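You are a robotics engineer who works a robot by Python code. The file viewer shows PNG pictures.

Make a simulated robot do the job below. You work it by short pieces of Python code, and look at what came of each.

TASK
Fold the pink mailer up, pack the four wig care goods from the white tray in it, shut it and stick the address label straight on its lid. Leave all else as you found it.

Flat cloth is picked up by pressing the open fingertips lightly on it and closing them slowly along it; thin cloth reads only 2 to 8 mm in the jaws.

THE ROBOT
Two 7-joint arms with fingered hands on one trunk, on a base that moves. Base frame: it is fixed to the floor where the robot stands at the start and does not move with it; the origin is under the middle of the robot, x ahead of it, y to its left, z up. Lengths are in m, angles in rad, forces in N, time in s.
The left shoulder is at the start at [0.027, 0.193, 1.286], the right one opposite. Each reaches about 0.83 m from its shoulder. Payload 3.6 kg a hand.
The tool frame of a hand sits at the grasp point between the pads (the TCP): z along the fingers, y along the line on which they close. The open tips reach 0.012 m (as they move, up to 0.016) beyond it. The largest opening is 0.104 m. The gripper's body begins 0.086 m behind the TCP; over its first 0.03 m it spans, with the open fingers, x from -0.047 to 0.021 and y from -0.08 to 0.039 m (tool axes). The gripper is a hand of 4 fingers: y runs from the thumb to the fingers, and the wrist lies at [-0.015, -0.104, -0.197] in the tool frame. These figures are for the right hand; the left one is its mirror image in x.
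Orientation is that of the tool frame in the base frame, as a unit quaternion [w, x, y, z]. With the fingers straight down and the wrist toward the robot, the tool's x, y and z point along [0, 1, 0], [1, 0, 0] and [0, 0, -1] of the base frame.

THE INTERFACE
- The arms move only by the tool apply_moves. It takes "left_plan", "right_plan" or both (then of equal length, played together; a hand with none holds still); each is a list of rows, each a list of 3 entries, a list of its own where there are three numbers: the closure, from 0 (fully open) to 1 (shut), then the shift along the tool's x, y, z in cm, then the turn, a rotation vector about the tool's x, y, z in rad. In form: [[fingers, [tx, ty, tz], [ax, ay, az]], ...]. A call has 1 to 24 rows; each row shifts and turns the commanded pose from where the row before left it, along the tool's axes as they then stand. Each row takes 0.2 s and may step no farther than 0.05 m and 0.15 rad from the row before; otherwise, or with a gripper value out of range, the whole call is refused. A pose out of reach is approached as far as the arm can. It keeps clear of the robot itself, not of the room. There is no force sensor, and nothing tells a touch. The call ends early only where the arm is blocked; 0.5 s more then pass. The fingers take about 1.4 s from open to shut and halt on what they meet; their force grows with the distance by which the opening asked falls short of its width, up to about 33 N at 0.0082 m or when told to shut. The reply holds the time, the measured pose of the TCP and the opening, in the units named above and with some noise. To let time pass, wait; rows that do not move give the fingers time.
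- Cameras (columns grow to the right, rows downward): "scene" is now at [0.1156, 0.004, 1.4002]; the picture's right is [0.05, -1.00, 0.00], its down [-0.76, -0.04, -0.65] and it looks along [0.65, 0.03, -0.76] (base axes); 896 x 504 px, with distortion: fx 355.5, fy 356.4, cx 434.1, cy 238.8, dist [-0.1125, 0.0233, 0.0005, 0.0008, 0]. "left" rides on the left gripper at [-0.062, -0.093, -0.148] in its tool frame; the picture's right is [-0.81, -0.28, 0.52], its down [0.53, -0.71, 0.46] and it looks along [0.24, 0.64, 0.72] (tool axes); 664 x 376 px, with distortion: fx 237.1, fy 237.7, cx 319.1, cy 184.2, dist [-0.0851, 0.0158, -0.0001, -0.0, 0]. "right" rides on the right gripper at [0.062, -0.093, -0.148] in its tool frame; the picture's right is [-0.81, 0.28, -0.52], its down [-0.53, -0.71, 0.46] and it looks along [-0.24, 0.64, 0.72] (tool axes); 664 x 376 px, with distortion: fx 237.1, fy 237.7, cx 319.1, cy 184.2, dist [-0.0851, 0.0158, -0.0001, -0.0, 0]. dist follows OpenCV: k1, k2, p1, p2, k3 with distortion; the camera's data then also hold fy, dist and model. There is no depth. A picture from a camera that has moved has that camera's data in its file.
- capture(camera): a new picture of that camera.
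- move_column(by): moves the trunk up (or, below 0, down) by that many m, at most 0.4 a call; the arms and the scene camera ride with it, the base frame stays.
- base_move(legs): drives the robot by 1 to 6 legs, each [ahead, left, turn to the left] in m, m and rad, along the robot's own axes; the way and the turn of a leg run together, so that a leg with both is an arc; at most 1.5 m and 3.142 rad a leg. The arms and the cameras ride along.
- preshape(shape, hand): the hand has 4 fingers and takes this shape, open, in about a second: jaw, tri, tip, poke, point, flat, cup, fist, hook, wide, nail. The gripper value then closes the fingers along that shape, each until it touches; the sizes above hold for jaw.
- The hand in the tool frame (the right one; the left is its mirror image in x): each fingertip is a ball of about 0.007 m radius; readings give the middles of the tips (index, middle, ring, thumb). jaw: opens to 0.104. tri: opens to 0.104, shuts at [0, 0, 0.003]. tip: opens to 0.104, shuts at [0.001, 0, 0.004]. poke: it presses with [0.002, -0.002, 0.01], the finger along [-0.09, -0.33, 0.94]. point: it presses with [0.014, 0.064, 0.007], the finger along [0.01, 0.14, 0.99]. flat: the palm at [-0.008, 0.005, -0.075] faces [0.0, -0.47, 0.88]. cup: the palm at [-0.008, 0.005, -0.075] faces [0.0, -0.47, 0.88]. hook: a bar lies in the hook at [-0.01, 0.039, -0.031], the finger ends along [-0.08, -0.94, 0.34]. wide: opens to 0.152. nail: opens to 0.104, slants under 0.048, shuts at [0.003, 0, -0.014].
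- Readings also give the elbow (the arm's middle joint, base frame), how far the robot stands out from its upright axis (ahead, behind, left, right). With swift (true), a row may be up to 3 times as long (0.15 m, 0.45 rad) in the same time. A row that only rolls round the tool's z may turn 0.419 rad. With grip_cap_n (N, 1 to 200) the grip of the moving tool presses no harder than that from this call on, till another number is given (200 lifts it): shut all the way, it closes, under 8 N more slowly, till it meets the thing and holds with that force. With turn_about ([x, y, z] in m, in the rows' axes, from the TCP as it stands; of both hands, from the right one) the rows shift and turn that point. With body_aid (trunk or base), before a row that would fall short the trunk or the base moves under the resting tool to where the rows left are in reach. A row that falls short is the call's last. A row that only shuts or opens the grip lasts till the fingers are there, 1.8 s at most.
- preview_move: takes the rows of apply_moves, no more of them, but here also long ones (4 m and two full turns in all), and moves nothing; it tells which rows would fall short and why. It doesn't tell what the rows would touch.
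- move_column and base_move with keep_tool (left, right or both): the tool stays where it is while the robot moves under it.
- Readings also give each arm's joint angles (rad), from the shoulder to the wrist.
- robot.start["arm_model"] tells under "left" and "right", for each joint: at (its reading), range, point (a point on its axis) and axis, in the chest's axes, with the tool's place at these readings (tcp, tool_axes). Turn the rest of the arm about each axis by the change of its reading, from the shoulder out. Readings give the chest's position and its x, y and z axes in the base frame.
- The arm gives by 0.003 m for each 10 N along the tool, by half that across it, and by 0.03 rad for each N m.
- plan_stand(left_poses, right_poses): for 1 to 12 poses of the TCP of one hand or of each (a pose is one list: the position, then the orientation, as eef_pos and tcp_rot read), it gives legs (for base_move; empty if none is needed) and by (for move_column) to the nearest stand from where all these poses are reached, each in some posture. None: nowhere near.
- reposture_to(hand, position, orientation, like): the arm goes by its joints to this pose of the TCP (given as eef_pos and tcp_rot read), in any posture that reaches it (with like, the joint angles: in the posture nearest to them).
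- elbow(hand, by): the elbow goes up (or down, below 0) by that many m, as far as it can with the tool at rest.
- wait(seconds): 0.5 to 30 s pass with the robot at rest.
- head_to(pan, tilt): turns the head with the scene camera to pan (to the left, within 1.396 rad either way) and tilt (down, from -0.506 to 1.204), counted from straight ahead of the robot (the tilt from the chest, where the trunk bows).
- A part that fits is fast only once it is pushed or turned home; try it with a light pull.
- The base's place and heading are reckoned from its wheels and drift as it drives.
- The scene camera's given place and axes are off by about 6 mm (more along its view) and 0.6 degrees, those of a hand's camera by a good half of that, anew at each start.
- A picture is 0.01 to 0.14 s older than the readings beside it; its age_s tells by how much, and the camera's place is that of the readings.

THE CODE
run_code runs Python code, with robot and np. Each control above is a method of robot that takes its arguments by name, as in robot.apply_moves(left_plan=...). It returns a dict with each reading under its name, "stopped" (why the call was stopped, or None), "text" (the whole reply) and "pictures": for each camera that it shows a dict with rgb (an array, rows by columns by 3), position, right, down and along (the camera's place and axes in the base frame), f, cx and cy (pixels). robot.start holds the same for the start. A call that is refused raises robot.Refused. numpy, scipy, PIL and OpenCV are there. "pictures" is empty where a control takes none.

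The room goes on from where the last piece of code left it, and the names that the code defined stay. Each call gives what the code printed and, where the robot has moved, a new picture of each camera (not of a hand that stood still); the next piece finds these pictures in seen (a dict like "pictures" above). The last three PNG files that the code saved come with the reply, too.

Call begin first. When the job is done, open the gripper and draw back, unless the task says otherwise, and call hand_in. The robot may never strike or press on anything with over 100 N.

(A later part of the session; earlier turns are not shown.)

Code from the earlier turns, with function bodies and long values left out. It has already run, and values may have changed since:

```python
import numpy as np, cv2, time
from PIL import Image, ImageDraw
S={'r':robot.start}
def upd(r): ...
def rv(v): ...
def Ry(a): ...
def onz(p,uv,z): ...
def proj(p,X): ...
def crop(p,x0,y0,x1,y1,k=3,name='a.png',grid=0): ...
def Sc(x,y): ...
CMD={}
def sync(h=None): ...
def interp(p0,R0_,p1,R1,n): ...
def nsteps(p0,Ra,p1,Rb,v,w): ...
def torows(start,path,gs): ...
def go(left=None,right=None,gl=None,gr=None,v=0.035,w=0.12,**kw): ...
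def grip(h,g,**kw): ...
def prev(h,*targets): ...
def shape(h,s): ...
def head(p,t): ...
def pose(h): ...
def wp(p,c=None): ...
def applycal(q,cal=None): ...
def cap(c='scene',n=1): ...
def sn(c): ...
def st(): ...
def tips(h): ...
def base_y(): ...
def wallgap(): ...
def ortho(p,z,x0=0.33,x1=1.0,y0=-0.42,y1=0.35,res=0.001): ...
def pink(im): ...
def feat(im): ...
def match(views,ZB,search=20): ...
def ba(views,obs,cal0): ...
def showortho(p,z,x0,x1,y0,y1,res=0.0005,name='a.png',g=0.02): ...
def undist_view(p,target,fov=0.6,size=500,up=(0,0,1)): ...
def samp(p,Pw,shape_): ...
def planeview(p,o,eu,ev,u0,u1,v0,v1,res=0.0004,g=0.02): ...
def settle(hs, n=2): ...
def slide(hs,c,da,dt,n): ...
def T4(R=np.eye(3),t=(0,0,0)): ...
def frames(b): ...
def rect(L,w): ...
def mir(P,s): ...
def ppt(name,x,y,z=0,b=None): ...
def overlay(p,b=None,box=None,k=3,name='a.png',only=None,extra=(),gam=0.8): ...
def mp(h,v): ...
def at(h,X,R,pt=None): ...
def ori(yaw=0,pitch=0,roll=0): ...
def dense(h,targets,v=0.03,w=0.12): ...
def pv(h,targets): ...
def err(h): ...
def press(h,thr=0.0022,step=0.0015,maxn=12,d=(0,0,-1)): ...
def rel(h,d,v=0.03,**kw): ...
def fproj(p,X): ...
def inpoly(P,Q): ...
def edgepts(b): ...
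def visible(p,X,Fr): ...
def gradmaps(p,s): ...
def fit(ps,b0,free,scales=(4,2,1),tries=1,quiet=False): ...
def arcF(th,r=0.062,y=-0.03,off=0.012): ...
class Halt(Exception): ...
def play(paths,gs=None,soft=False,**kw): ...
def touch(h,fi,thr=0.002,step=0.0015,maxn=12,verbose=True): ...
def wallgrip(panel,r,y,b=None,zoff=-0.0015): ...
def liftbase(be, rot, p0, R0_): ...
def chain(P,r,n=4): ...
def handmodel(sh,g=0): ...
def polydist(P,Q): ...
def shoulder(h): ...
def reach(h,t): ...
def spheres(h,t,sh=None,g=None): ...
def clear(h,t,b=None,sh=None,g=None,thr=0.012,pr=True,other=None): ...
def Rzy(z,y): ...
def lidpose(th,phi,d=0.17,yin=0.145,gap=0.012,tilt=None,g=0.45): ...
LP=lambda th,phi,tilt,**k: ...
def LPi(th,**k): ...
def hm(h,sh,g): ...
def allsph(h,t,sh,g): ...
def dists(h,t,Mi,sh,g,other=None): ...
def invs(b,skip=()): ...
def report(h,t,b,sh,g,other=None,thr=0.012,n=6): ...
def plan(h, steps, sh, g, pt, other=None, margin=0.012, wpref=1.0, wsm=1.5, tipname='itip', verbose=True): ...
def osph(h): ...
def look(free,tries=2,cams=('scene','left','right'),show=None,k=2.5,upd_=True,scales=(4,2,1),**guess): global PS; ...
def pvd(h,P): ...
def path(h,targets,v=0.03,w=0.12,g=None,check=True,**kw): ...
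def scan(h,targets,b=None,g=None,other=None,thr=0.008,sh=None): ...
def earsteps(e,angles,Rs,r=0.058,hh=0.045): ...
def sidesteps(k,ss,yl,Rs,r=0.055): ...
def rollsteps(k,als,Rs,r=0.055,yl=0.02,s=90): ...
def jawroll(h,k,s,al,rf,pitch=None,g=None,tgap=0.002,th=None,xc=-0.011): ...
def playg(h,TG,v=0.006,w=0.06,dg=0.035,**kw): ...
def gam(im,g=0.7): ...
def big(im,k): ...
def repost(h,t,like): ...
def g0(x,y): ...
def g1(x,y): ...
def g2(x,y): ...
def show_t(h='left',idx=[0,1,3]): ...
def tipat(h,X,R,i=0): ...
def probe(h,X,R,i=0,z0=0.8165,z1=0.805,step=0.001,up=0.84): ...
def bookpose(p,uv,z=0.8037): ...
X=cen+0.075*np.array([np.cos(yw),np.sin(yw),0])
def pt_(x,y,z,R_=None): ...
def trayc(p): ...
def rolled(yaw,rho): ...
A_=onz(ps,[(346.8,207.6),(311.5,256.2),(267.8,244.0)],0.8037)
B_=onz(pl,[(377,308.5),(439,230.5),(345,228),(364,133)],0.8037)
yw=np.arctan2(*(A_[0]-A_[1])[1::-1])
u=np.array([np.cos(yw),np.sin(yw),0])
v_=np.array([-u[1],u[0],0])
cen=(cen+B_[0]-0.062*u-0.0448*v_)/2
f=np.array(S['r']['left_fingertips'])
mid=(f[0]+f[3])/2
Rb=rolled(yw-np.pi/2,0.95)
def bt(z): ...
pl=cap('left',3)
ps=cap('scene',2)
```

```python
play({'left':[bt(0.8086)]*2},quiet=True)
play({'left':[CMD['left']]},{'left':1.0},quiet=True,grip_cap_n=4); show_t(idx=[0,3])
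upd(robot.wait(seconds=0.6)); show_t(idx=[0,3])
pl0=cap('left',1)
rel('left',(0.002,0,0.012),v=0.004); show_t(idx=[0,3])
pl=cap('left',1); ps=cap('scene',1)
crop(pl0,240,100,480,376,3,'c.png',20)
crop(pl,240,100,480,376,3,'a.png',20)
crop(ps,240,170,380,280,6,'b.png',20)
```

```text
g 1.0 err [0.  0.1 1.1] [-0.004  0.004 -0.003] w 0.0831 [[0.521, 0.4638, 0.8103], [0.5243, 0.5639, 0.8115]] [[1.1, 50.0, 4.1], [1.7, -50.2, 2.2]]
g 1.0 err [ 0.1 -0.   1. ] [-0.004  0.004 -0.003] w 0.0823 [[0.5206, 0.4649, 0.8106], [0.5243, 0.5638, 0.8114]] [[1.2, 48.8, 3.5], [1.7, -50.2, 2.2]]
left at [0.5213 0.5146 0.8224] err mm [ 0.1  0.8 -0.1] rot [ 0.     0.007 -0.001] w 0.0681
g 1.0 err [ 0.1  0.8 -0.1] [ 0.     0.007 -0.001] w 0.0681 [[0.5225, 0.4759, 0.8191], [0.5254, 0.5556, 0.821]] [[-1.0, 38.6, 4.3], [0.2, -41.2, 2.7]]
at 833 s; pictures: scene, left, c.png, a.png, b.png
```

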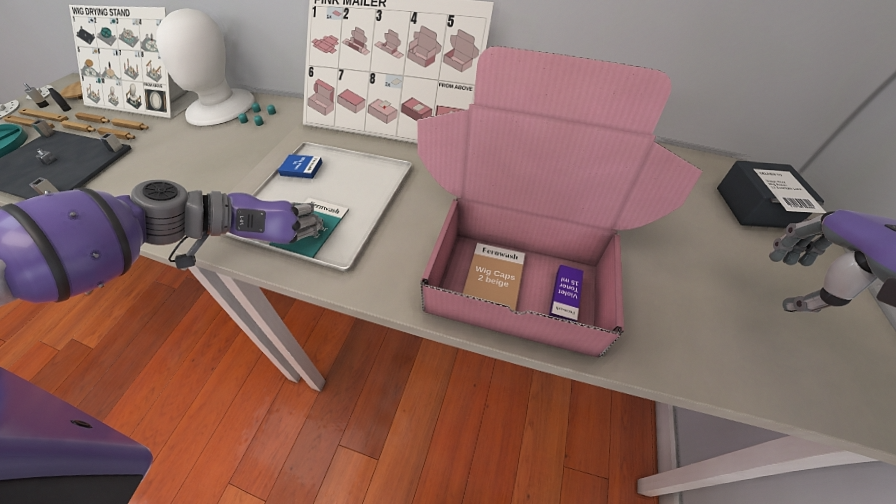

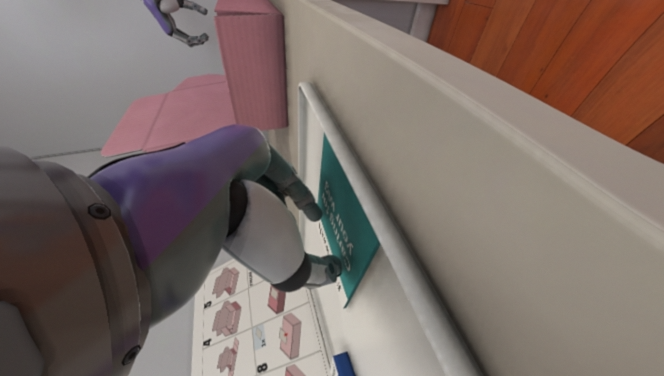

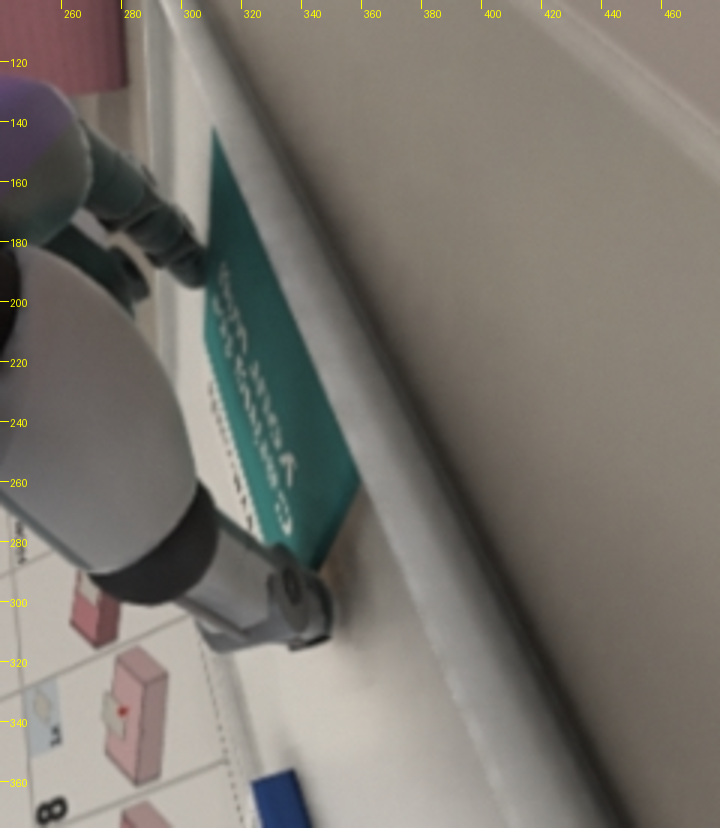

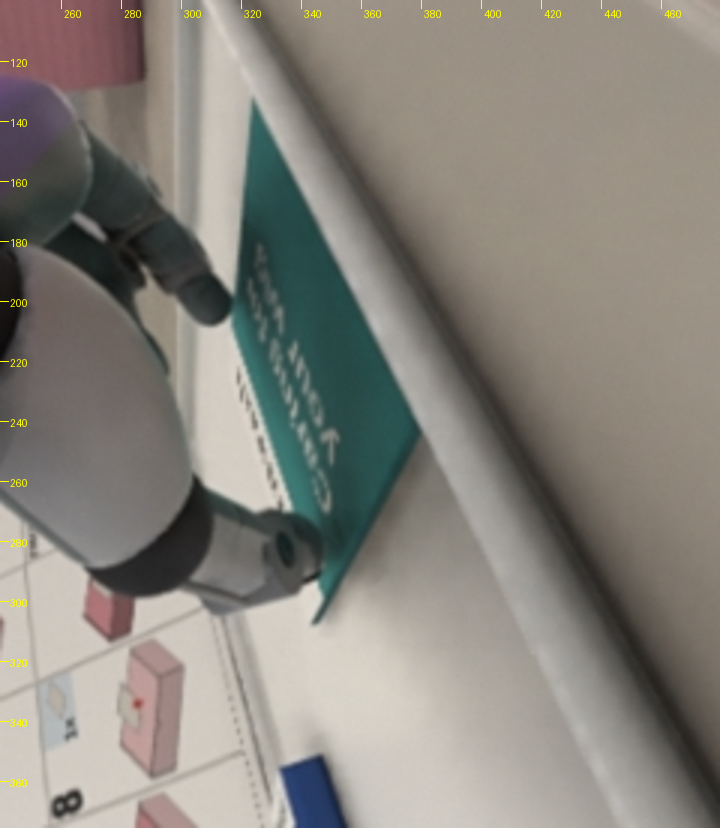

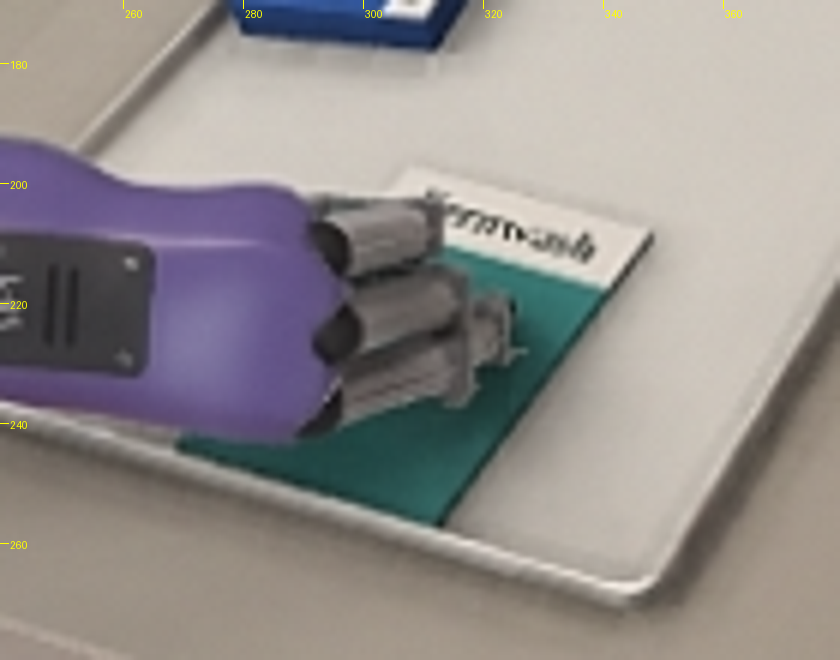

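```python
rel('left',(0,0,0.04),v=0.015,grip_cap_n=200)
path('left',[(np.array([0.54,0.51,0.875]),rolled(-0.8,0.4)),(np.array([0.56,0.512,0.86]),ori(-0.04,-0.1))],v=0.02)
shape('left','nail')
for g in [0.5,0.56,0.62,0.7,0.8,0.9]:
    play({'left':[CMD['left']]*2},{'left':g},quiet=True); upd(robot.wait(seconds=0.7))
    print(g,S['r']['left_width'],np.round(np.array(S['r']['left_fingertips'])[[0,3]]*1000,1).tolist())
    if g==0.62: pl=cap('left',3); ps=cap('scene',3)
st()
crop(pl,240,140,400,300,5,'a.png',20)
crop(ps,260,140,380,260,7,'b.png',20)
```

```text
left at [0.5208 0.5127 0.8617] err mm [-0.5 -1.  -0.8] rot [ 0.     0.007 -0.001] w 0.0002
left at [0.5616 0.5129 0.86  ] err mm [1.6 0.9 0. ] rot [-0.003  0.002  0.005] w 0.0002
0.5 0.0527 [[-0.3, 33.6, -11.0], [-0.6, -33.7, -11.7]]
0.56 0.0455 [[-1.0, 30.4, -13.8], [-1.3, -31.1, -14.4]]
0.62 0.04 [[-2.1, 27.0, -14.1], [-1.2, -27.6, -14.0]]
0.7 0.0312 [[-1.5, 21.5, -14.1], [-1.5, -23.3, -14.6]]
0.8 0.0208 [[-3.1, 17.7, -14.5], [-2.3, -18.7, -14.9]]
0.9 0.0107 [[-3.1, 12.0, -13.6], [-2.5, -13.4, -14.6]]
left [0.5614 0.513  0.86  ] y [ 0.99 -0.04 -0.1 ] z [-0.1  0.  -1. ] w 0.0107 nail q [1.194, 1.082, -0.649, 1.599, 1.045, -1.152, 0.307] elb [0.197 0.597 1.047]
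right [ 0.4994 -0.1599  0.9505] y [0.98 0.   0.2 ] z [ 0.2  -0.   -0.98] w 0.0463 jaw q [0.731, 0.862, 0.01, 2.25, 0.681, -1.45, 0.489] elb [ 0.147 -0.293  0.966]
t 851.1 stopped None out [0.618, 0.261, 0.531, 0.508]
at 851 s; pictures: scene, left, a.png, b.png
```

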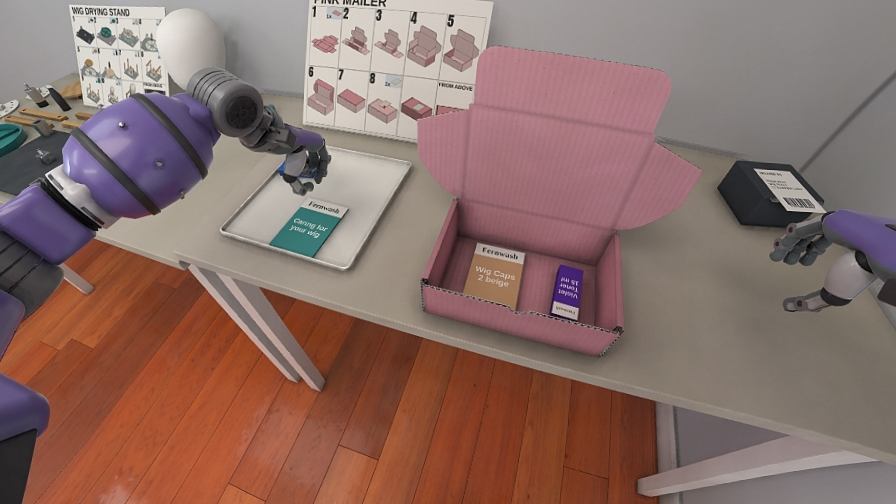

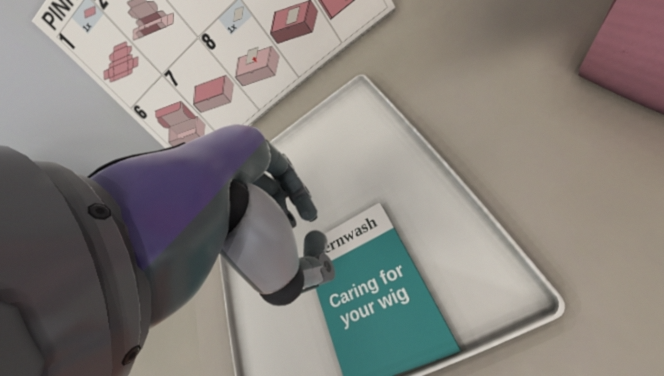

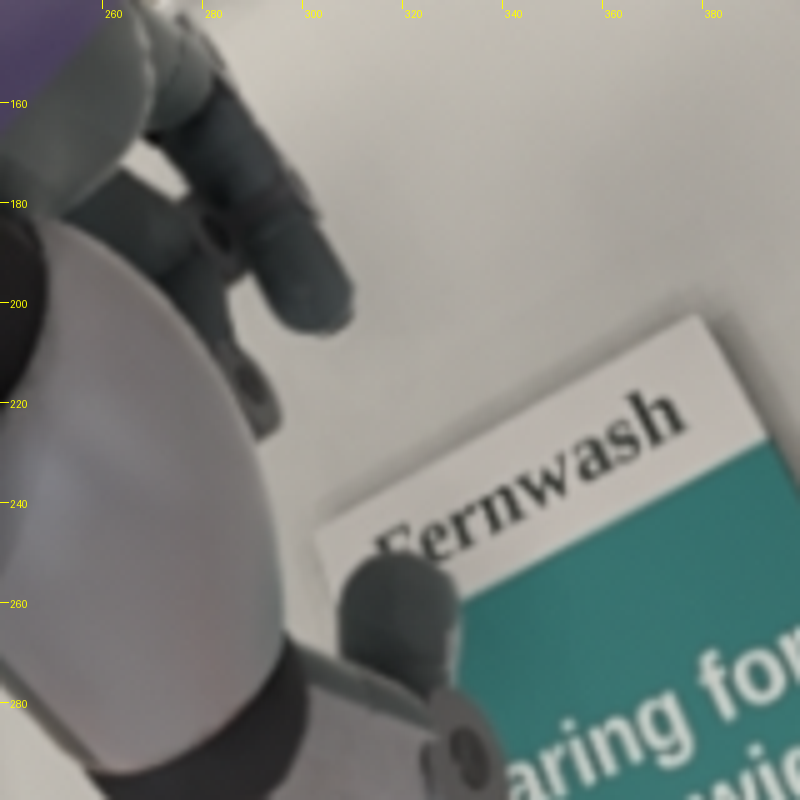

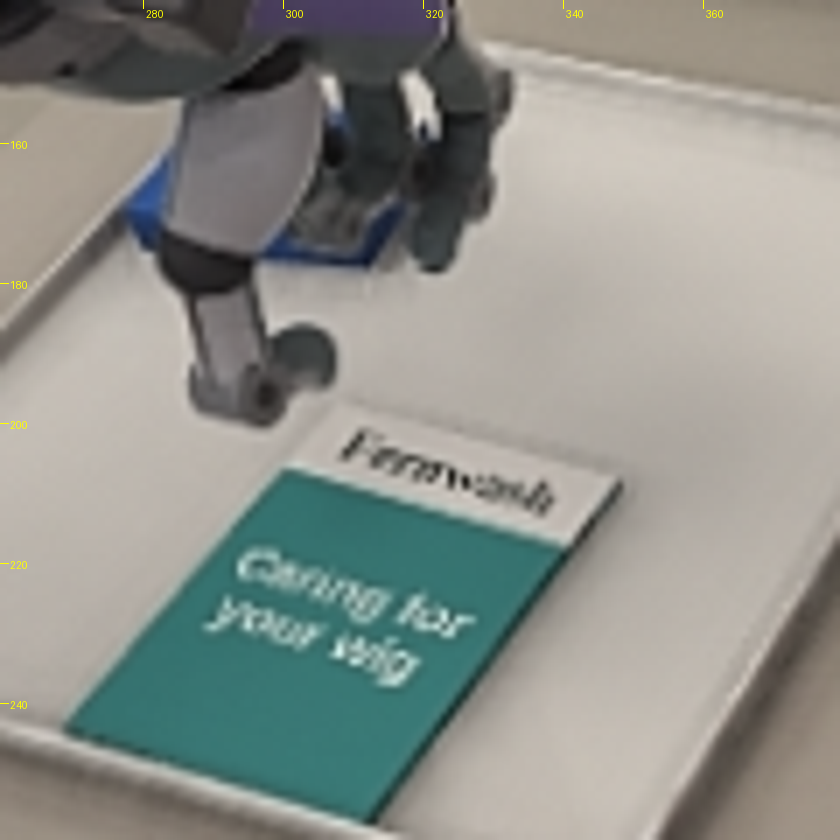

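```python
C=onz(pl,[(379,202),(302.3,246)],0.8037); print(C)
E=C.mean(0); yw=np.arctan2(*(C[1]-C[0])[1::-1])-np.pi/2; print(E,yw)
grip('left',0.55); upd(robot.wait(seconds=0.8))
f0=np.array(S['r']['left_fingertips'])[0]; print(f0)
R=ori(yw,-0.22)
print(reach('left',pt_(E[0]+0.016,E[1],0.815)))
path('left',[pt_(E[0]+0.016,E[1],0.835),pt_(E[0]+0.016,E[1],0.816)],v=0.01)
for z in np.arange(0.814,0.806,-0.001):
    play({'left':[pt_(E[0]+0.016,E[1],z)]*2},quiet=True)
    print(round(z,4),end=' '); show_t(idx=[0,3])
    if tips('left')[0,2]-z>0.002: break
pl=cap('left',2); ps=cap('scene',2); print(trayc(ps))
crop(pl,240,140,400,300,5,'a.png',20)
crop(ps,260,150,380,270,7,'b.png',20)
```

```text
[[0.5786 0.4644 0.8037]
 [0.5829 0.5541 0.8037]]
[0.5808 0.5092 0.8037] -0.04732916231922579
left at [0.5614 0.513  0.86  ] err mm [1.4 1.  0. ] rot [-0.002  0.     0.   ] w 0.047
[-0.0008  0.03   -0.0138]
0.4946761671235321
left at [0.5644 0.5125 0.8087] err mm [-0.2  1.  -0.4] rot [-0.002  0.006  0.002] w 0.047
0.814 g 0.55 err [ 0.7  0.6 -0.2] [-0.001  0.004  0.002] w 0.047 [[0.5975, 0.5099, 0.8137], [0.5387, 0.5121, 0.8281]] [[-0.8, 30.0, -13.8], [-1.3, -30.5, -14.8]]
0.813 g 0.55 err [ 0.7 -0.  -1.5] [-0.001  0.004  0.002] w 0.047 [[0.5975, 0.5093, 0.8114], [0.5388, 0.5115, 0.8258]] [[-0.8, 30.0, -13.8], [-1.3, -30.5, -14.8]]
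0.812 g 0.55 err [ 0.5 -0.1 -0.1] [-0.001  0.004  0.002] w 0.047 [[0.5973, 0.5092, 0.8118], [0.5385, 0.5114, 0.8262]] [[-0.8, 30.0, -13.8], [-1.3, -30.5, -14.8]]
0.811 g 0.55 err [ 0.7 -0.   0.5] [-0.001  0.004  0.002] w 0.047 [[0.5975, 0.5093, 0.8114], [0.5388, 0.5115, 0.8258]] [[-0.8, 30.0, -13.8], [-1.3, -30.5, -14.8]]
0.81 g 0.55 err [-0.2  0.8  1.3] [-0.003  0.     0.002] w 0.0471 [[0.5965, 0.5101, 0.8113], [0.5378, 0.5123, 0.8255]] [[-0.8, 30.0, -13.8], [-1.3, -30.5, -14.8]]
0.809 g 0.55 err [0.1 1.  2.1] [-0.002 -0.004  0.   ] w 0.0468 [[0.5968, 0.5102, 0.8113], [0.5379, 0.5125, 0.8252]] [[-0.8, 30.0, -13.8], [-1.3, -30.5, -14.8]]
(array([0.4499, 0.4067, 0.809 ]), 0.99)
at 858 s; pictures: scene, left, a.png, b.png
```

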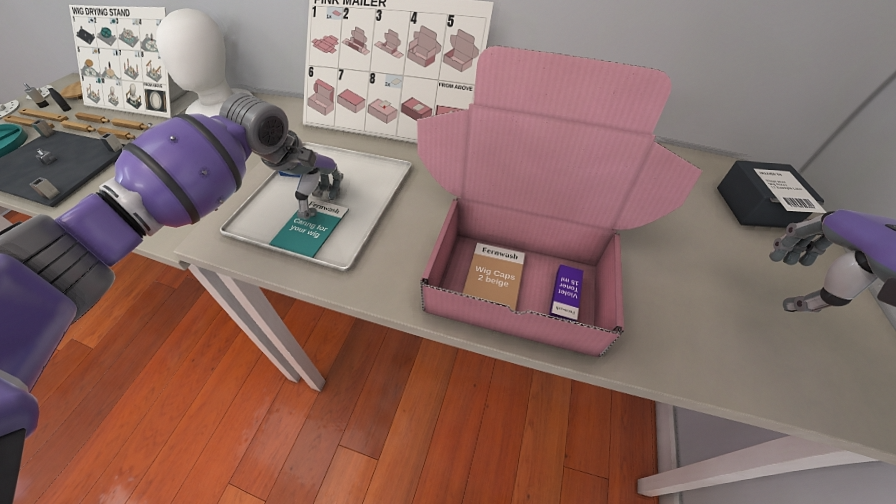

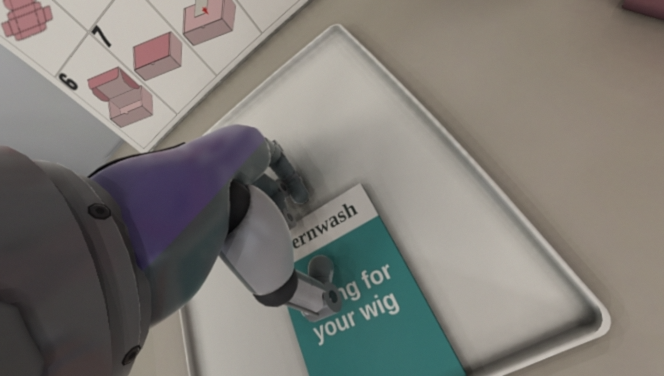

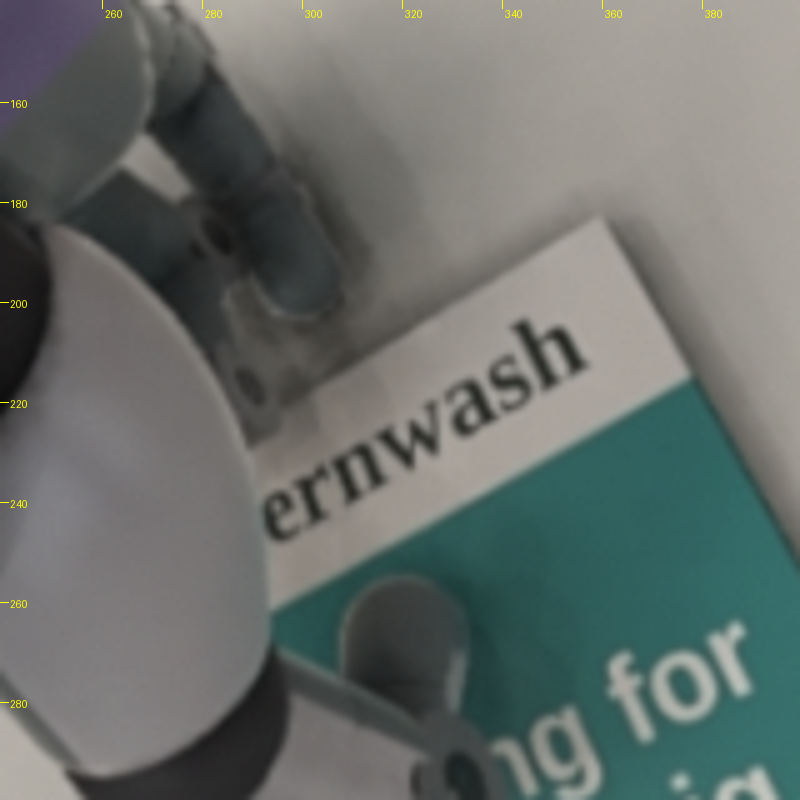

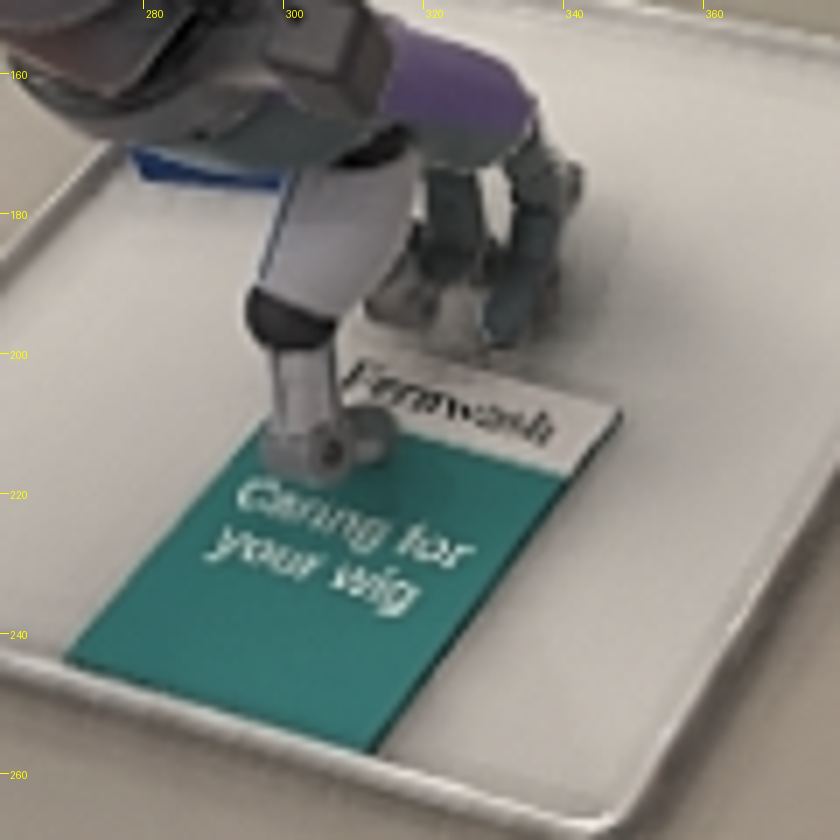

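```python
ims=[]
for dx in [0.009,0.006,0.003,0.0]:
    path('left',[pt_(E[0]+dx,E[1],0.8093)],v=0.002,quiet=True); show_t(idx=[0]); ps=cap('scene',1); print(trayc(ps))
    pl=cap('left',1); ims.append(np.array(crop(pl,265,150,385,250,4,'a.png')))
Image.fromarray(np.vstack([np.hstack(ims[:2]),np.hstack(ims[2:])])).save('a.png')
crop(ps,260,150,380,270,7,'b.png',20)
```

```text
g 0.55 err [ 1.8 -0.2  2.7] [-0.001 -0.006 -0.   ] w 0.0475 [[0.5922, 0.5087, 0.811]] [[-1.1, 30.9, -12.8]]
(array([0.4499, 0.4067, 0.809 ]), 0.99)
g 0.55 err [ 0.6 -1.8  1. ] [-0.002 -0.004  0.003] w 0.0461 [[0.5876, 0.5075, 0.8107]] [[-0.8, 30.2, -14.1]]
(array([0.4498, 0.4067, 0.809 ]), 0.99)
g 0.55 err [ 0.4 -0.2  2.3] [-0.    -0.003  0.004] w 0.0476 [[0.5849, 0.508, 0.8112]] [[-1.9, 30.9, -13.5]]
(array([0.4499, 0.4067, 0.809 ]), 0.99)
g 0.55 err [ 1.1 -1.5  1. ] [-0.002 -0.002  0.   ] w 0.0475 [[0.5826, 0.5066, 0.8099]] [[-1.9, 30.9, -13.5]]
(array([0.4473, 0.4067, 0.809 ]), 0.99)
at 861 s; pictures: scene, left, a.png, b.png
```

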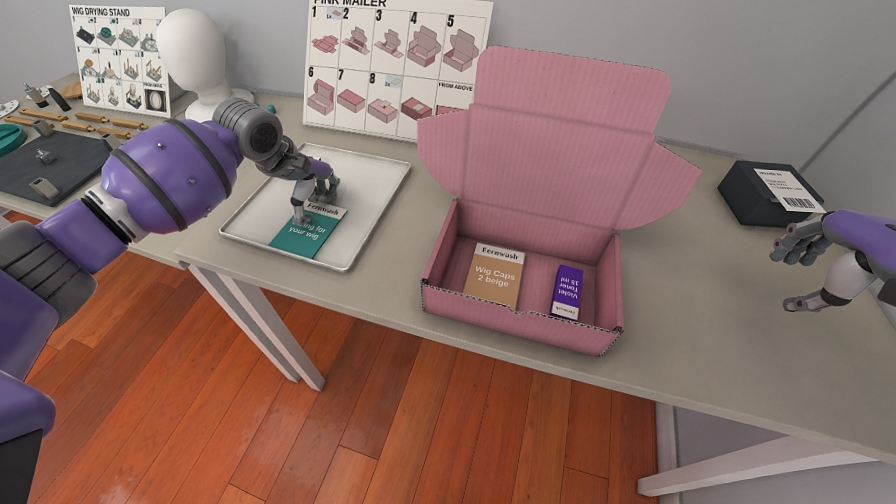

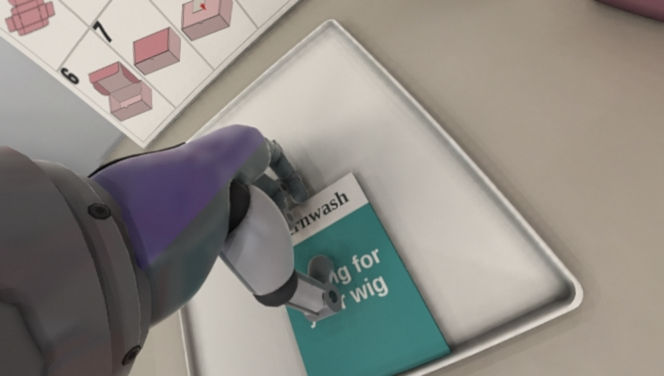

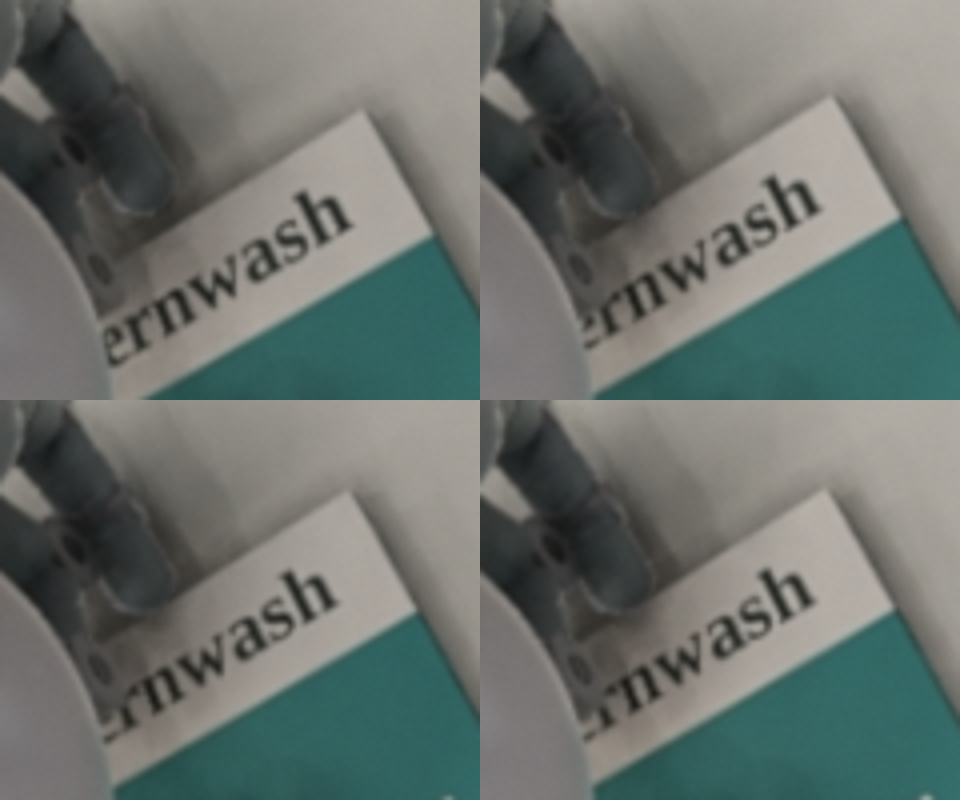

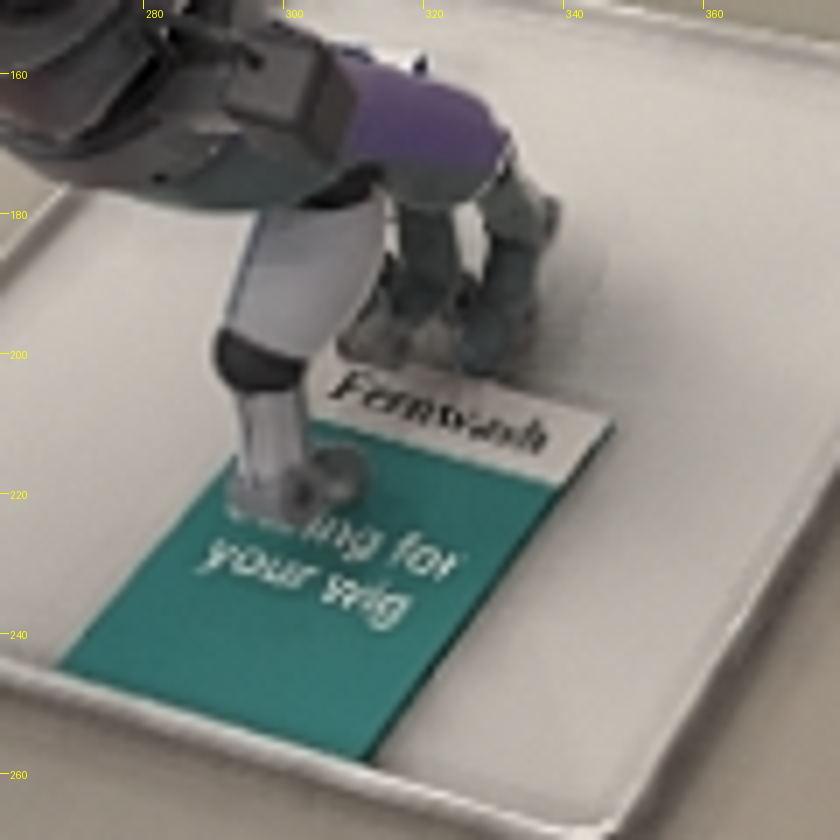

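```python
ims=[]
for dx,z in [(-0.002,0.8125),(-0.004,0.817),(-0.006,0.824)]:
    path('left',[pt_(E[0]+dx,E[1],z)],v=0.002,quiet=True); show_t(idx=[0]); ps=cap('scene',1); print(trayc(ps))
    pl=cap('left',1); ims.append(np.array(crop(pl,265,150,385,250,4,'a.png')))
Image.fromarray(np.hstack(ims)).save('a.png')
crop(ps,260,150,380,270,7,'b.png',20)
```

```text
g 0.55 err [ 1.2 -1.  -0.2] [-0.     0.003 -0.001] w 0.0482 [[0.5808, 0.5082, 0.8109]] [[-0.8, 31.1, -12.7]]
(array([0.4442, 0.4074, 0.809 ]), 0.98)
g 0.55 err [ 0.6 -0.5 -1.1] [ 0.     0.005 -0.001] w 0.047 [[0.5772, 0.5086, 0.8165]] [[-0.8, 29.7, -14.5]]
(array([0.4426, 0.4075, 0.809 ]), 0.98)
g 0.55 err [ 0.9  1.2 -0.5] [ 0.     0.005 -0.001] w 0.0476 [[0.5763, 0.5103, 0.8244]] [[-0.8, 30.4, -15.0]]
(array([0.4427, 0.4075, 0.809 ]), 0.98)
at 864 s; pictures: scene, left, a.png, b.png
```

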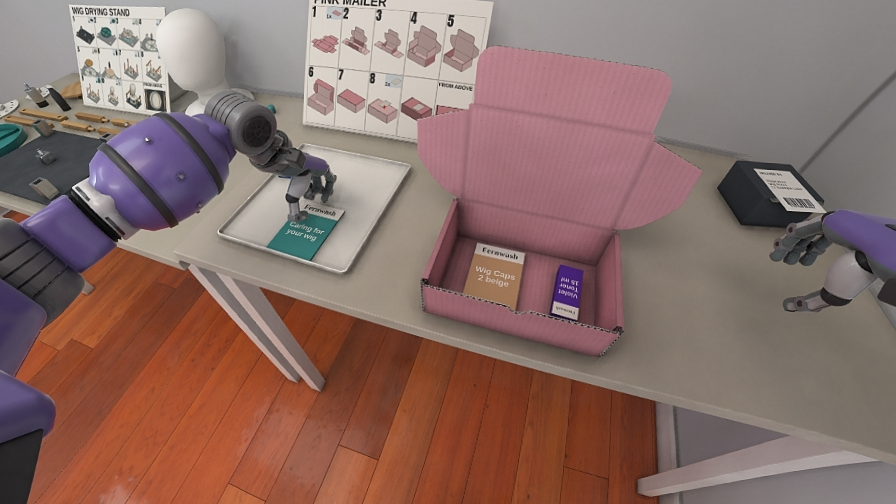

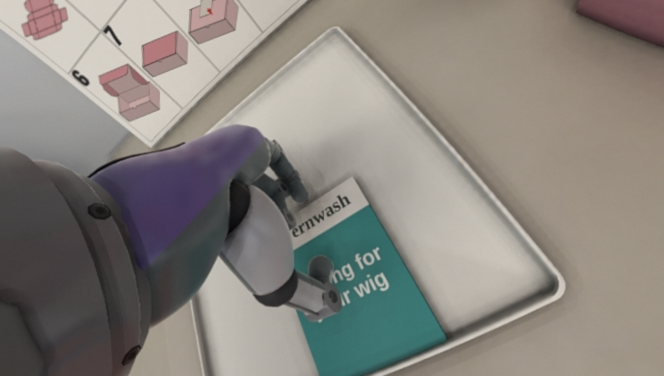

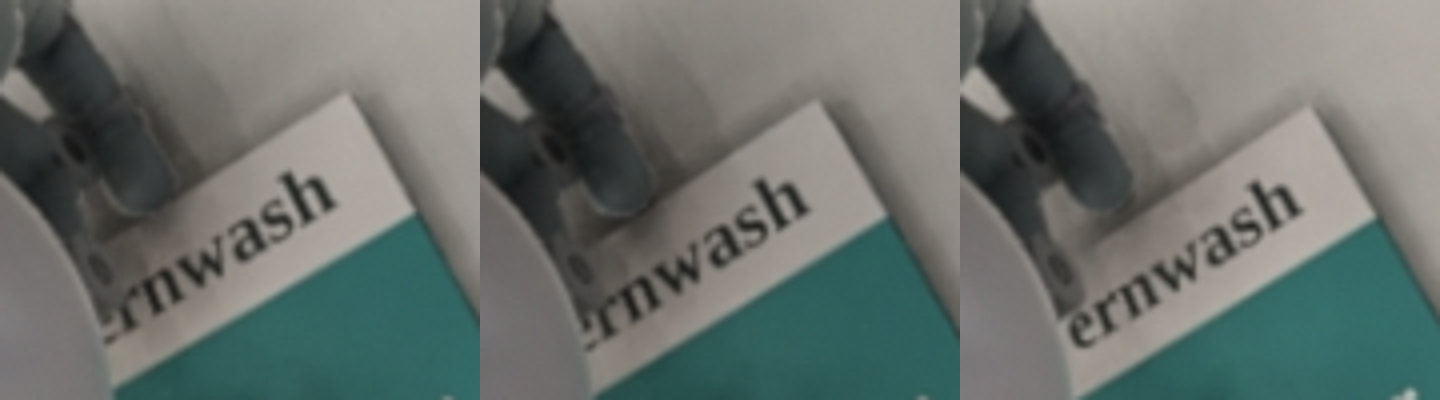

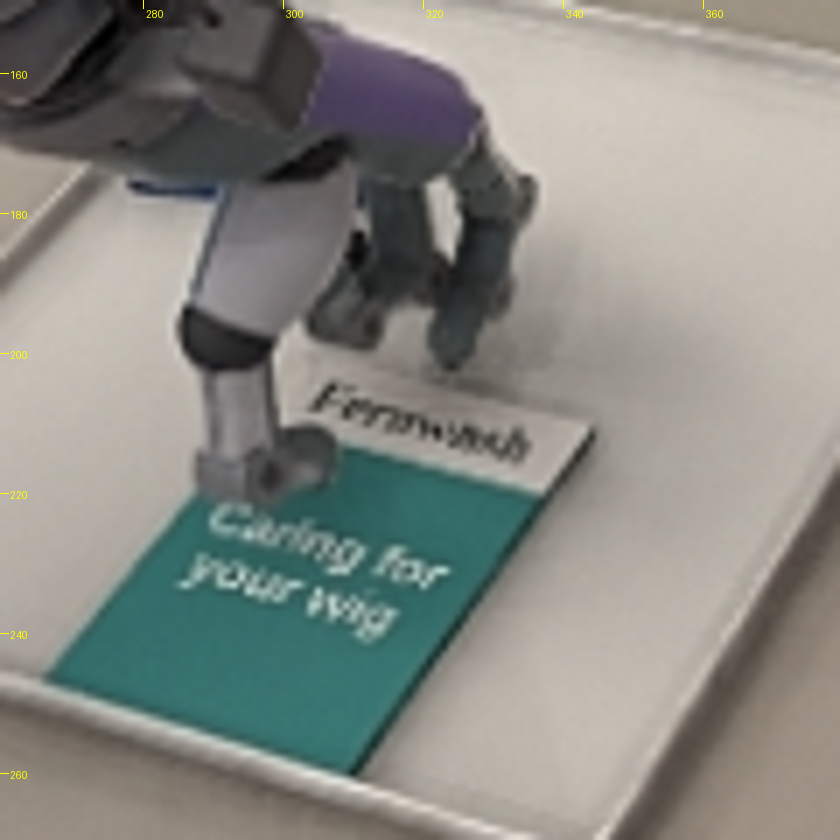

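```python
def probe2(h,xy,R_,i=0,z0=0.816,n=10,thr=0.003):
    f=np.array(S['r'][h+'_fingertips'])[i]
    T=lambda z:(np.r_[xy,z]-R_@f,R_)
    path(h,[T(0.828),T(z0)],v=0.012,quiet=True); o=[]
    for z in z0-0.0012*np.arange(1,n):
        play({h:[T(z)]*2},quiet=True); tz=tips(h)[i,2]; o.append((z,tz))
        if tz-z>thr: break
    o=np.array(o); m=o[:,1]-o[:,0]>0.001
    print('contact',o[m,1].round(4),'other',tips(h)[3-i,2].round(4))
    path(h,[T(0.828)],v=0.012,quiet=True)
for p_ in [-0.04,-0.12,-0.22,-0.34]:
    print(p_,end=' '); probe2('left',(0.645,0.49),ori(0,p_))
```

```text
-0.04 left at [0.6136 0.4909 0.7971] err mm [-0.4  0.1  4.5] rot [-0.001 -0.008 -0.002] w 0.0466
left at [0.6138 0.491  0.7967] err mm [-0.3  0.2  5.3] rot [-0.002 -0.011 -0.003] w 0.0467
contact [0.8094 0.8094 0.8091] other 0.8124
-0.12 contact [0.8159 0.814  0.8123 0.8105 0.8088 0.8088 0.8087] other 0.8169
-0.22 contact [0.8159 0.81   0.8101 0.811 ] other 0.8242
-0.34 left at [0.6124 0.4922 0.8075] err mm [1.3 0.8 4.1] rot [-0.004 -0.011  0.004] w 0.0465
contact [0.8102 0.8102 0.8103] other 0.8314
at 892 s; pictures: scene, left
```

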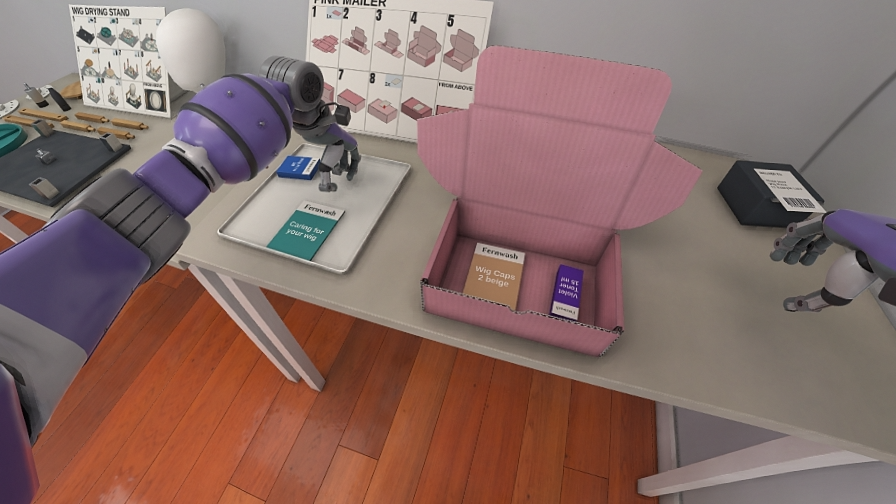

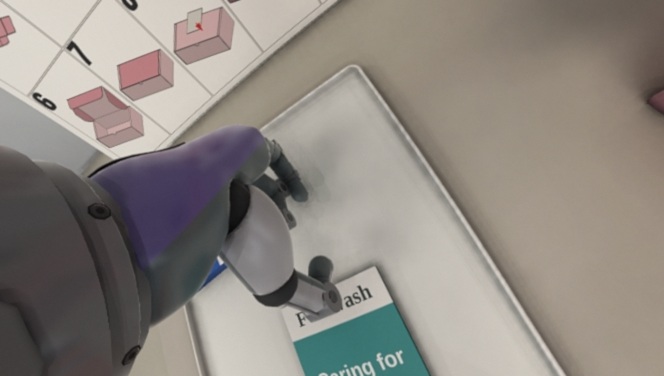

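```python
path('left',[(np.array([0.56,0.511,0.835]),ori(yw,-0.08))],v=0.015)
pl=cap('left',2); crop(pl,265,150,405,290,5,'c.png',20)
f0=np.array(S['r']['left_fingertips'])[0]; R=ori(yw,-0.075)
E=E+[-0.0075,0,0]
print(proj(pl,[E+[-0.0021,-0.0448,0],E+[0.0021,0.0448,0]]))
path('left',[pt_(E[0]+0.018,E[1],0.816),pt_(E[0]+0.018,E[1],0.8115)],v=0.008,quiet=True)
path('left',[pt_(E[0]+0.018,E[1],0.8062)],v=0.002,quiet=True); show_t(idx=[0,3])
ims=[]
for dx in [0.009,0.005,0.002,-0.001]:
    path('left',[pt_(E[0]+dx,E[1],0.8062)],v=0.002,quiet=True); show_t(idx=[0,3]); ps=cap('scene',1); print(trayc(ps))
    pl=cap('left',1); ims.append(np.array(crop(pl,265,150,385,250,4,'a.png')))
Image.fromarray(np.vstack([np.hstack(ims[:2]),np.hstack(ims[2:])])).save('a.png')
crop(ps,260,150,380,270,7,'b.png',20)
```

```text
left at [0.5591 0.5109 0.8355] err mm [-0.9 -0.1  0.5] rot [-0.001  0.001 -0.003] w 0.0476
[[372.7052 200.6052]
 [289.4368 249.9535]]
g 0.55 err [-0.9  0.4  3.6] [-0.    -0.001 -0.003] w 0.0472 [[0.5903, 0.5095, 0.8098], [0.5286, 0.512, 0.8148]] [[-0.7, 31.5, -14.4], [-1.3, -30.5, -14.8]]
left at [0.5504 0.5117 0.7988] err mm [0.6 0.2 4.6] rot [ 0.001 -0.005 -0.003] w 0.0458
g 0.55 err [0.6 0.2 4.6] [ 0.001 -0.005 -0.003] w 0.0458 [[0.5819, 0.5089, 0.8112], [0.5215, 0.5117, 0.8145]] [[-1.2, 30.6, -14.6], [-1.4, -29.9, -13.7]]
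(array([0.4429, 0.4076, 0.809 ]), 0.99)
left at [0.546  0.5107 0.8002] err mm [ 0.1 -0.8  6. ] rot [-0.001 -0.004 -0.003] w 0.0478
g 0.55 err [ 0.1 -0.8  6. ] [-0.001 -0.004 -0.003] w 0.0478 [[0.5776, 0.5083, 0.8123], [0.515, 0.5112, 0.8165]] [[-0.8, 30.8, -14.3], [-1.0, -32.0, -14.1]]
(array([0.4429, 0.4075, 0.809 ]), 0.98)
left at [0.5439 0.5119 0.7997] err mm [1.1 0.4 5.5] rot [-0.    -0.001 -0.003] w 0.0478
g 0.55 err [1.1 0.4 5.5] [-0.    -0.001 -0.003] w 0.0478 [[0.5756, 0.5095, 0.8117], [0.5134, 0.5128, 0.8153]] [[-0.8, 30.8, -14.3], [-0.6, -31.6, -13.3]]
(array([0.4404, 0.4076, 0.809 ]), 0.98)
left at [0.5413 0.5115 0.801 ] err mm [1.5 0.  6.8] rot [ 0.001 -0.003 -0.006] w 0.047
g 0.55 err [1.5 0.  6.8] [ 0.001 -0.003 -0.006] w 0.047 [[0.573, 0.509, 0.813], [0.5108, 0.5125, 0.8166]] [[-0.8, 30.8, -14.3], [-0.6, -31.6, -13.3]]
(array([0.438 , 0.4073, 0.809 ]), 0.98)
at 899 s; pictures: scene, left, c.png, a.png, b.png
```

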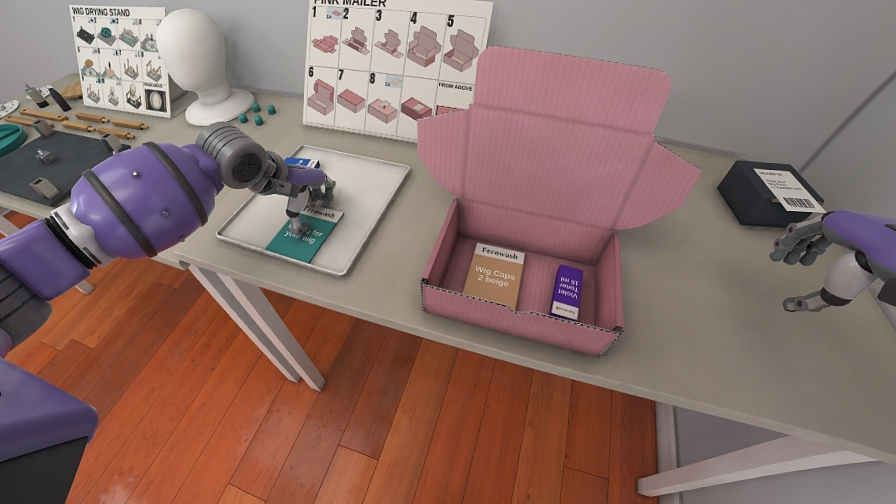

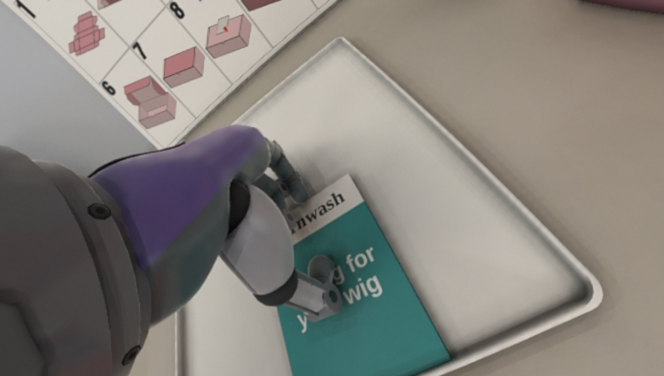

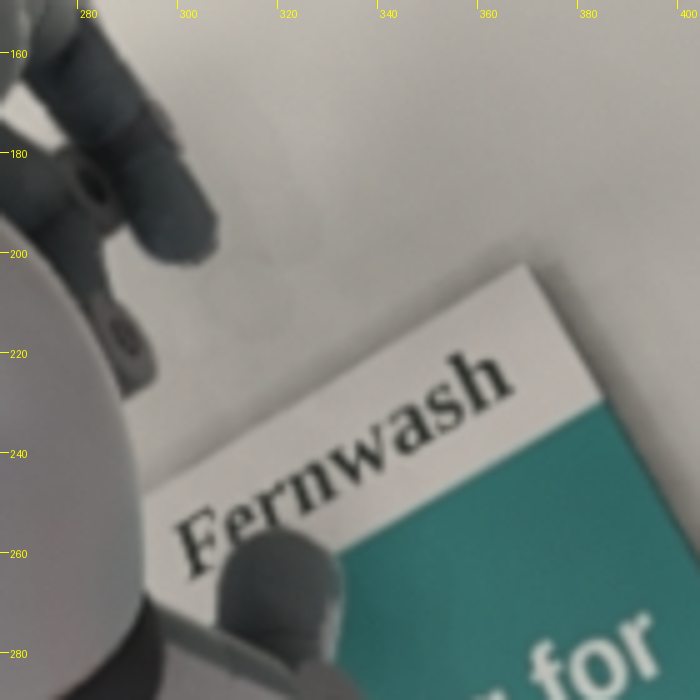

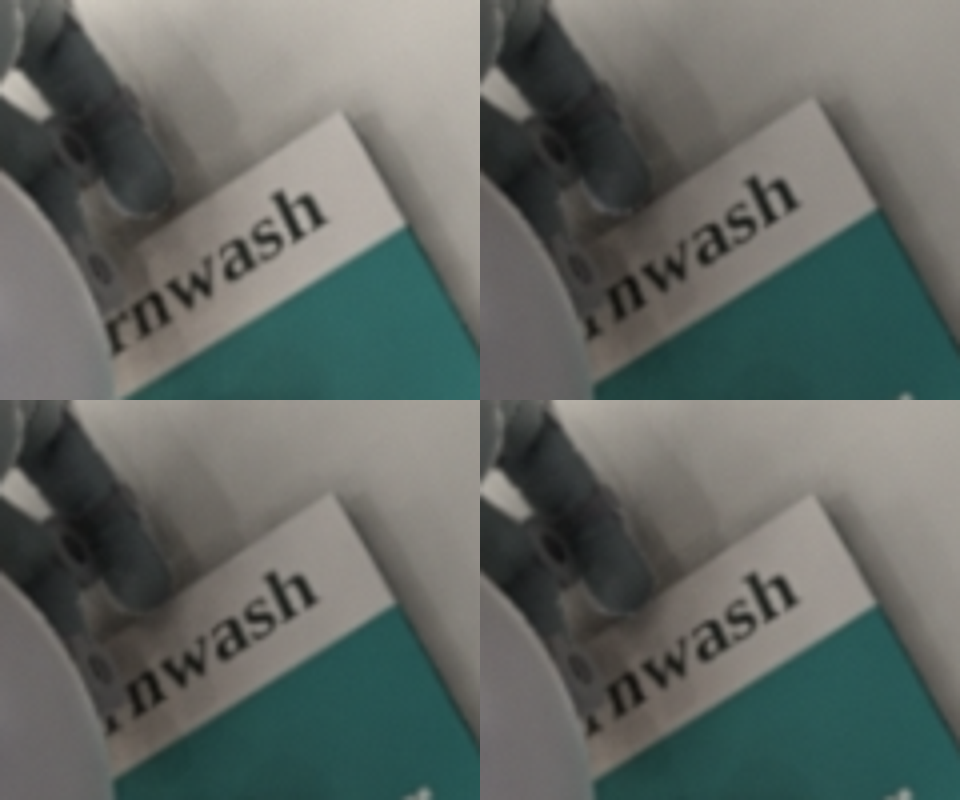

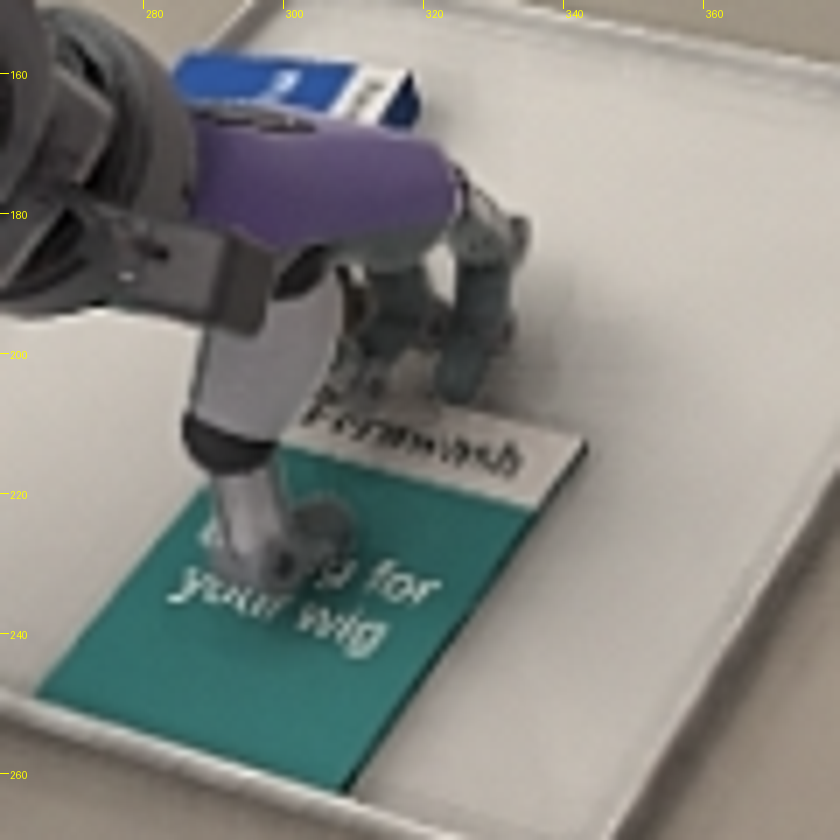

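```python
ims=[]
for dx,z in [(-0.002,0.811),(-0.004,0.816),(-0.006,0.823)]:
    path('left',[pt_(E[0]+dx,E[1],z)],v=0.002,quiet=True); show_t(idx=[0,3]); ps=cap('scene',1); print(trayc(ps))
    pl=cap('left',1); ims.append(np.array(crop(pl,265,150,385,250,4,'a.png')))
Image.fromarray(np.hstack(ims)).save('a.png')
crop(ps,260,150,380,270,7,'b.png',20)
```

```text
g 0.55 err [-0.2  0.6  0.6] [-0.003  0.002 -0.004] w 0.0478 [[0.5704, 0.5096, 0.8115], [0.5081, 0.5118, 0.8154]] [[-0.8, 30.8, -14.3], [-1.8, -31.6, -13.4]]
(array([0.4355, 0.407 , 0.809 ]), 0.99)
g 0.55 err [-0.6 -0.2 -0.5] [-0.002  0.002 -0.003] w 0.0473 [[0.5665, 0.5084, 0.8157], [0.5053, 0.5115, 0.8198]] [[-1.4, 29.3, -14.5], [-1.3, -32.1, -13.9]]
(array([0.432 , 0.4078, 0.809 ]), 0.98)
g 0.55 err [-1.4  1.3  0.1] [-0.002  0.002 -0.003] w 0.0462 [[0.5628, 0.5103, 0.8241], [0.5025, 0.513, 0.8274]] [[-1.0, 28.3, -15.2], [-1.3, -32.1, -13.9]]
(array([0.4304, 0.4079, 0.809 ]), 0.98)
at 902 s; pictures: scene, left, a.png, b.png
```

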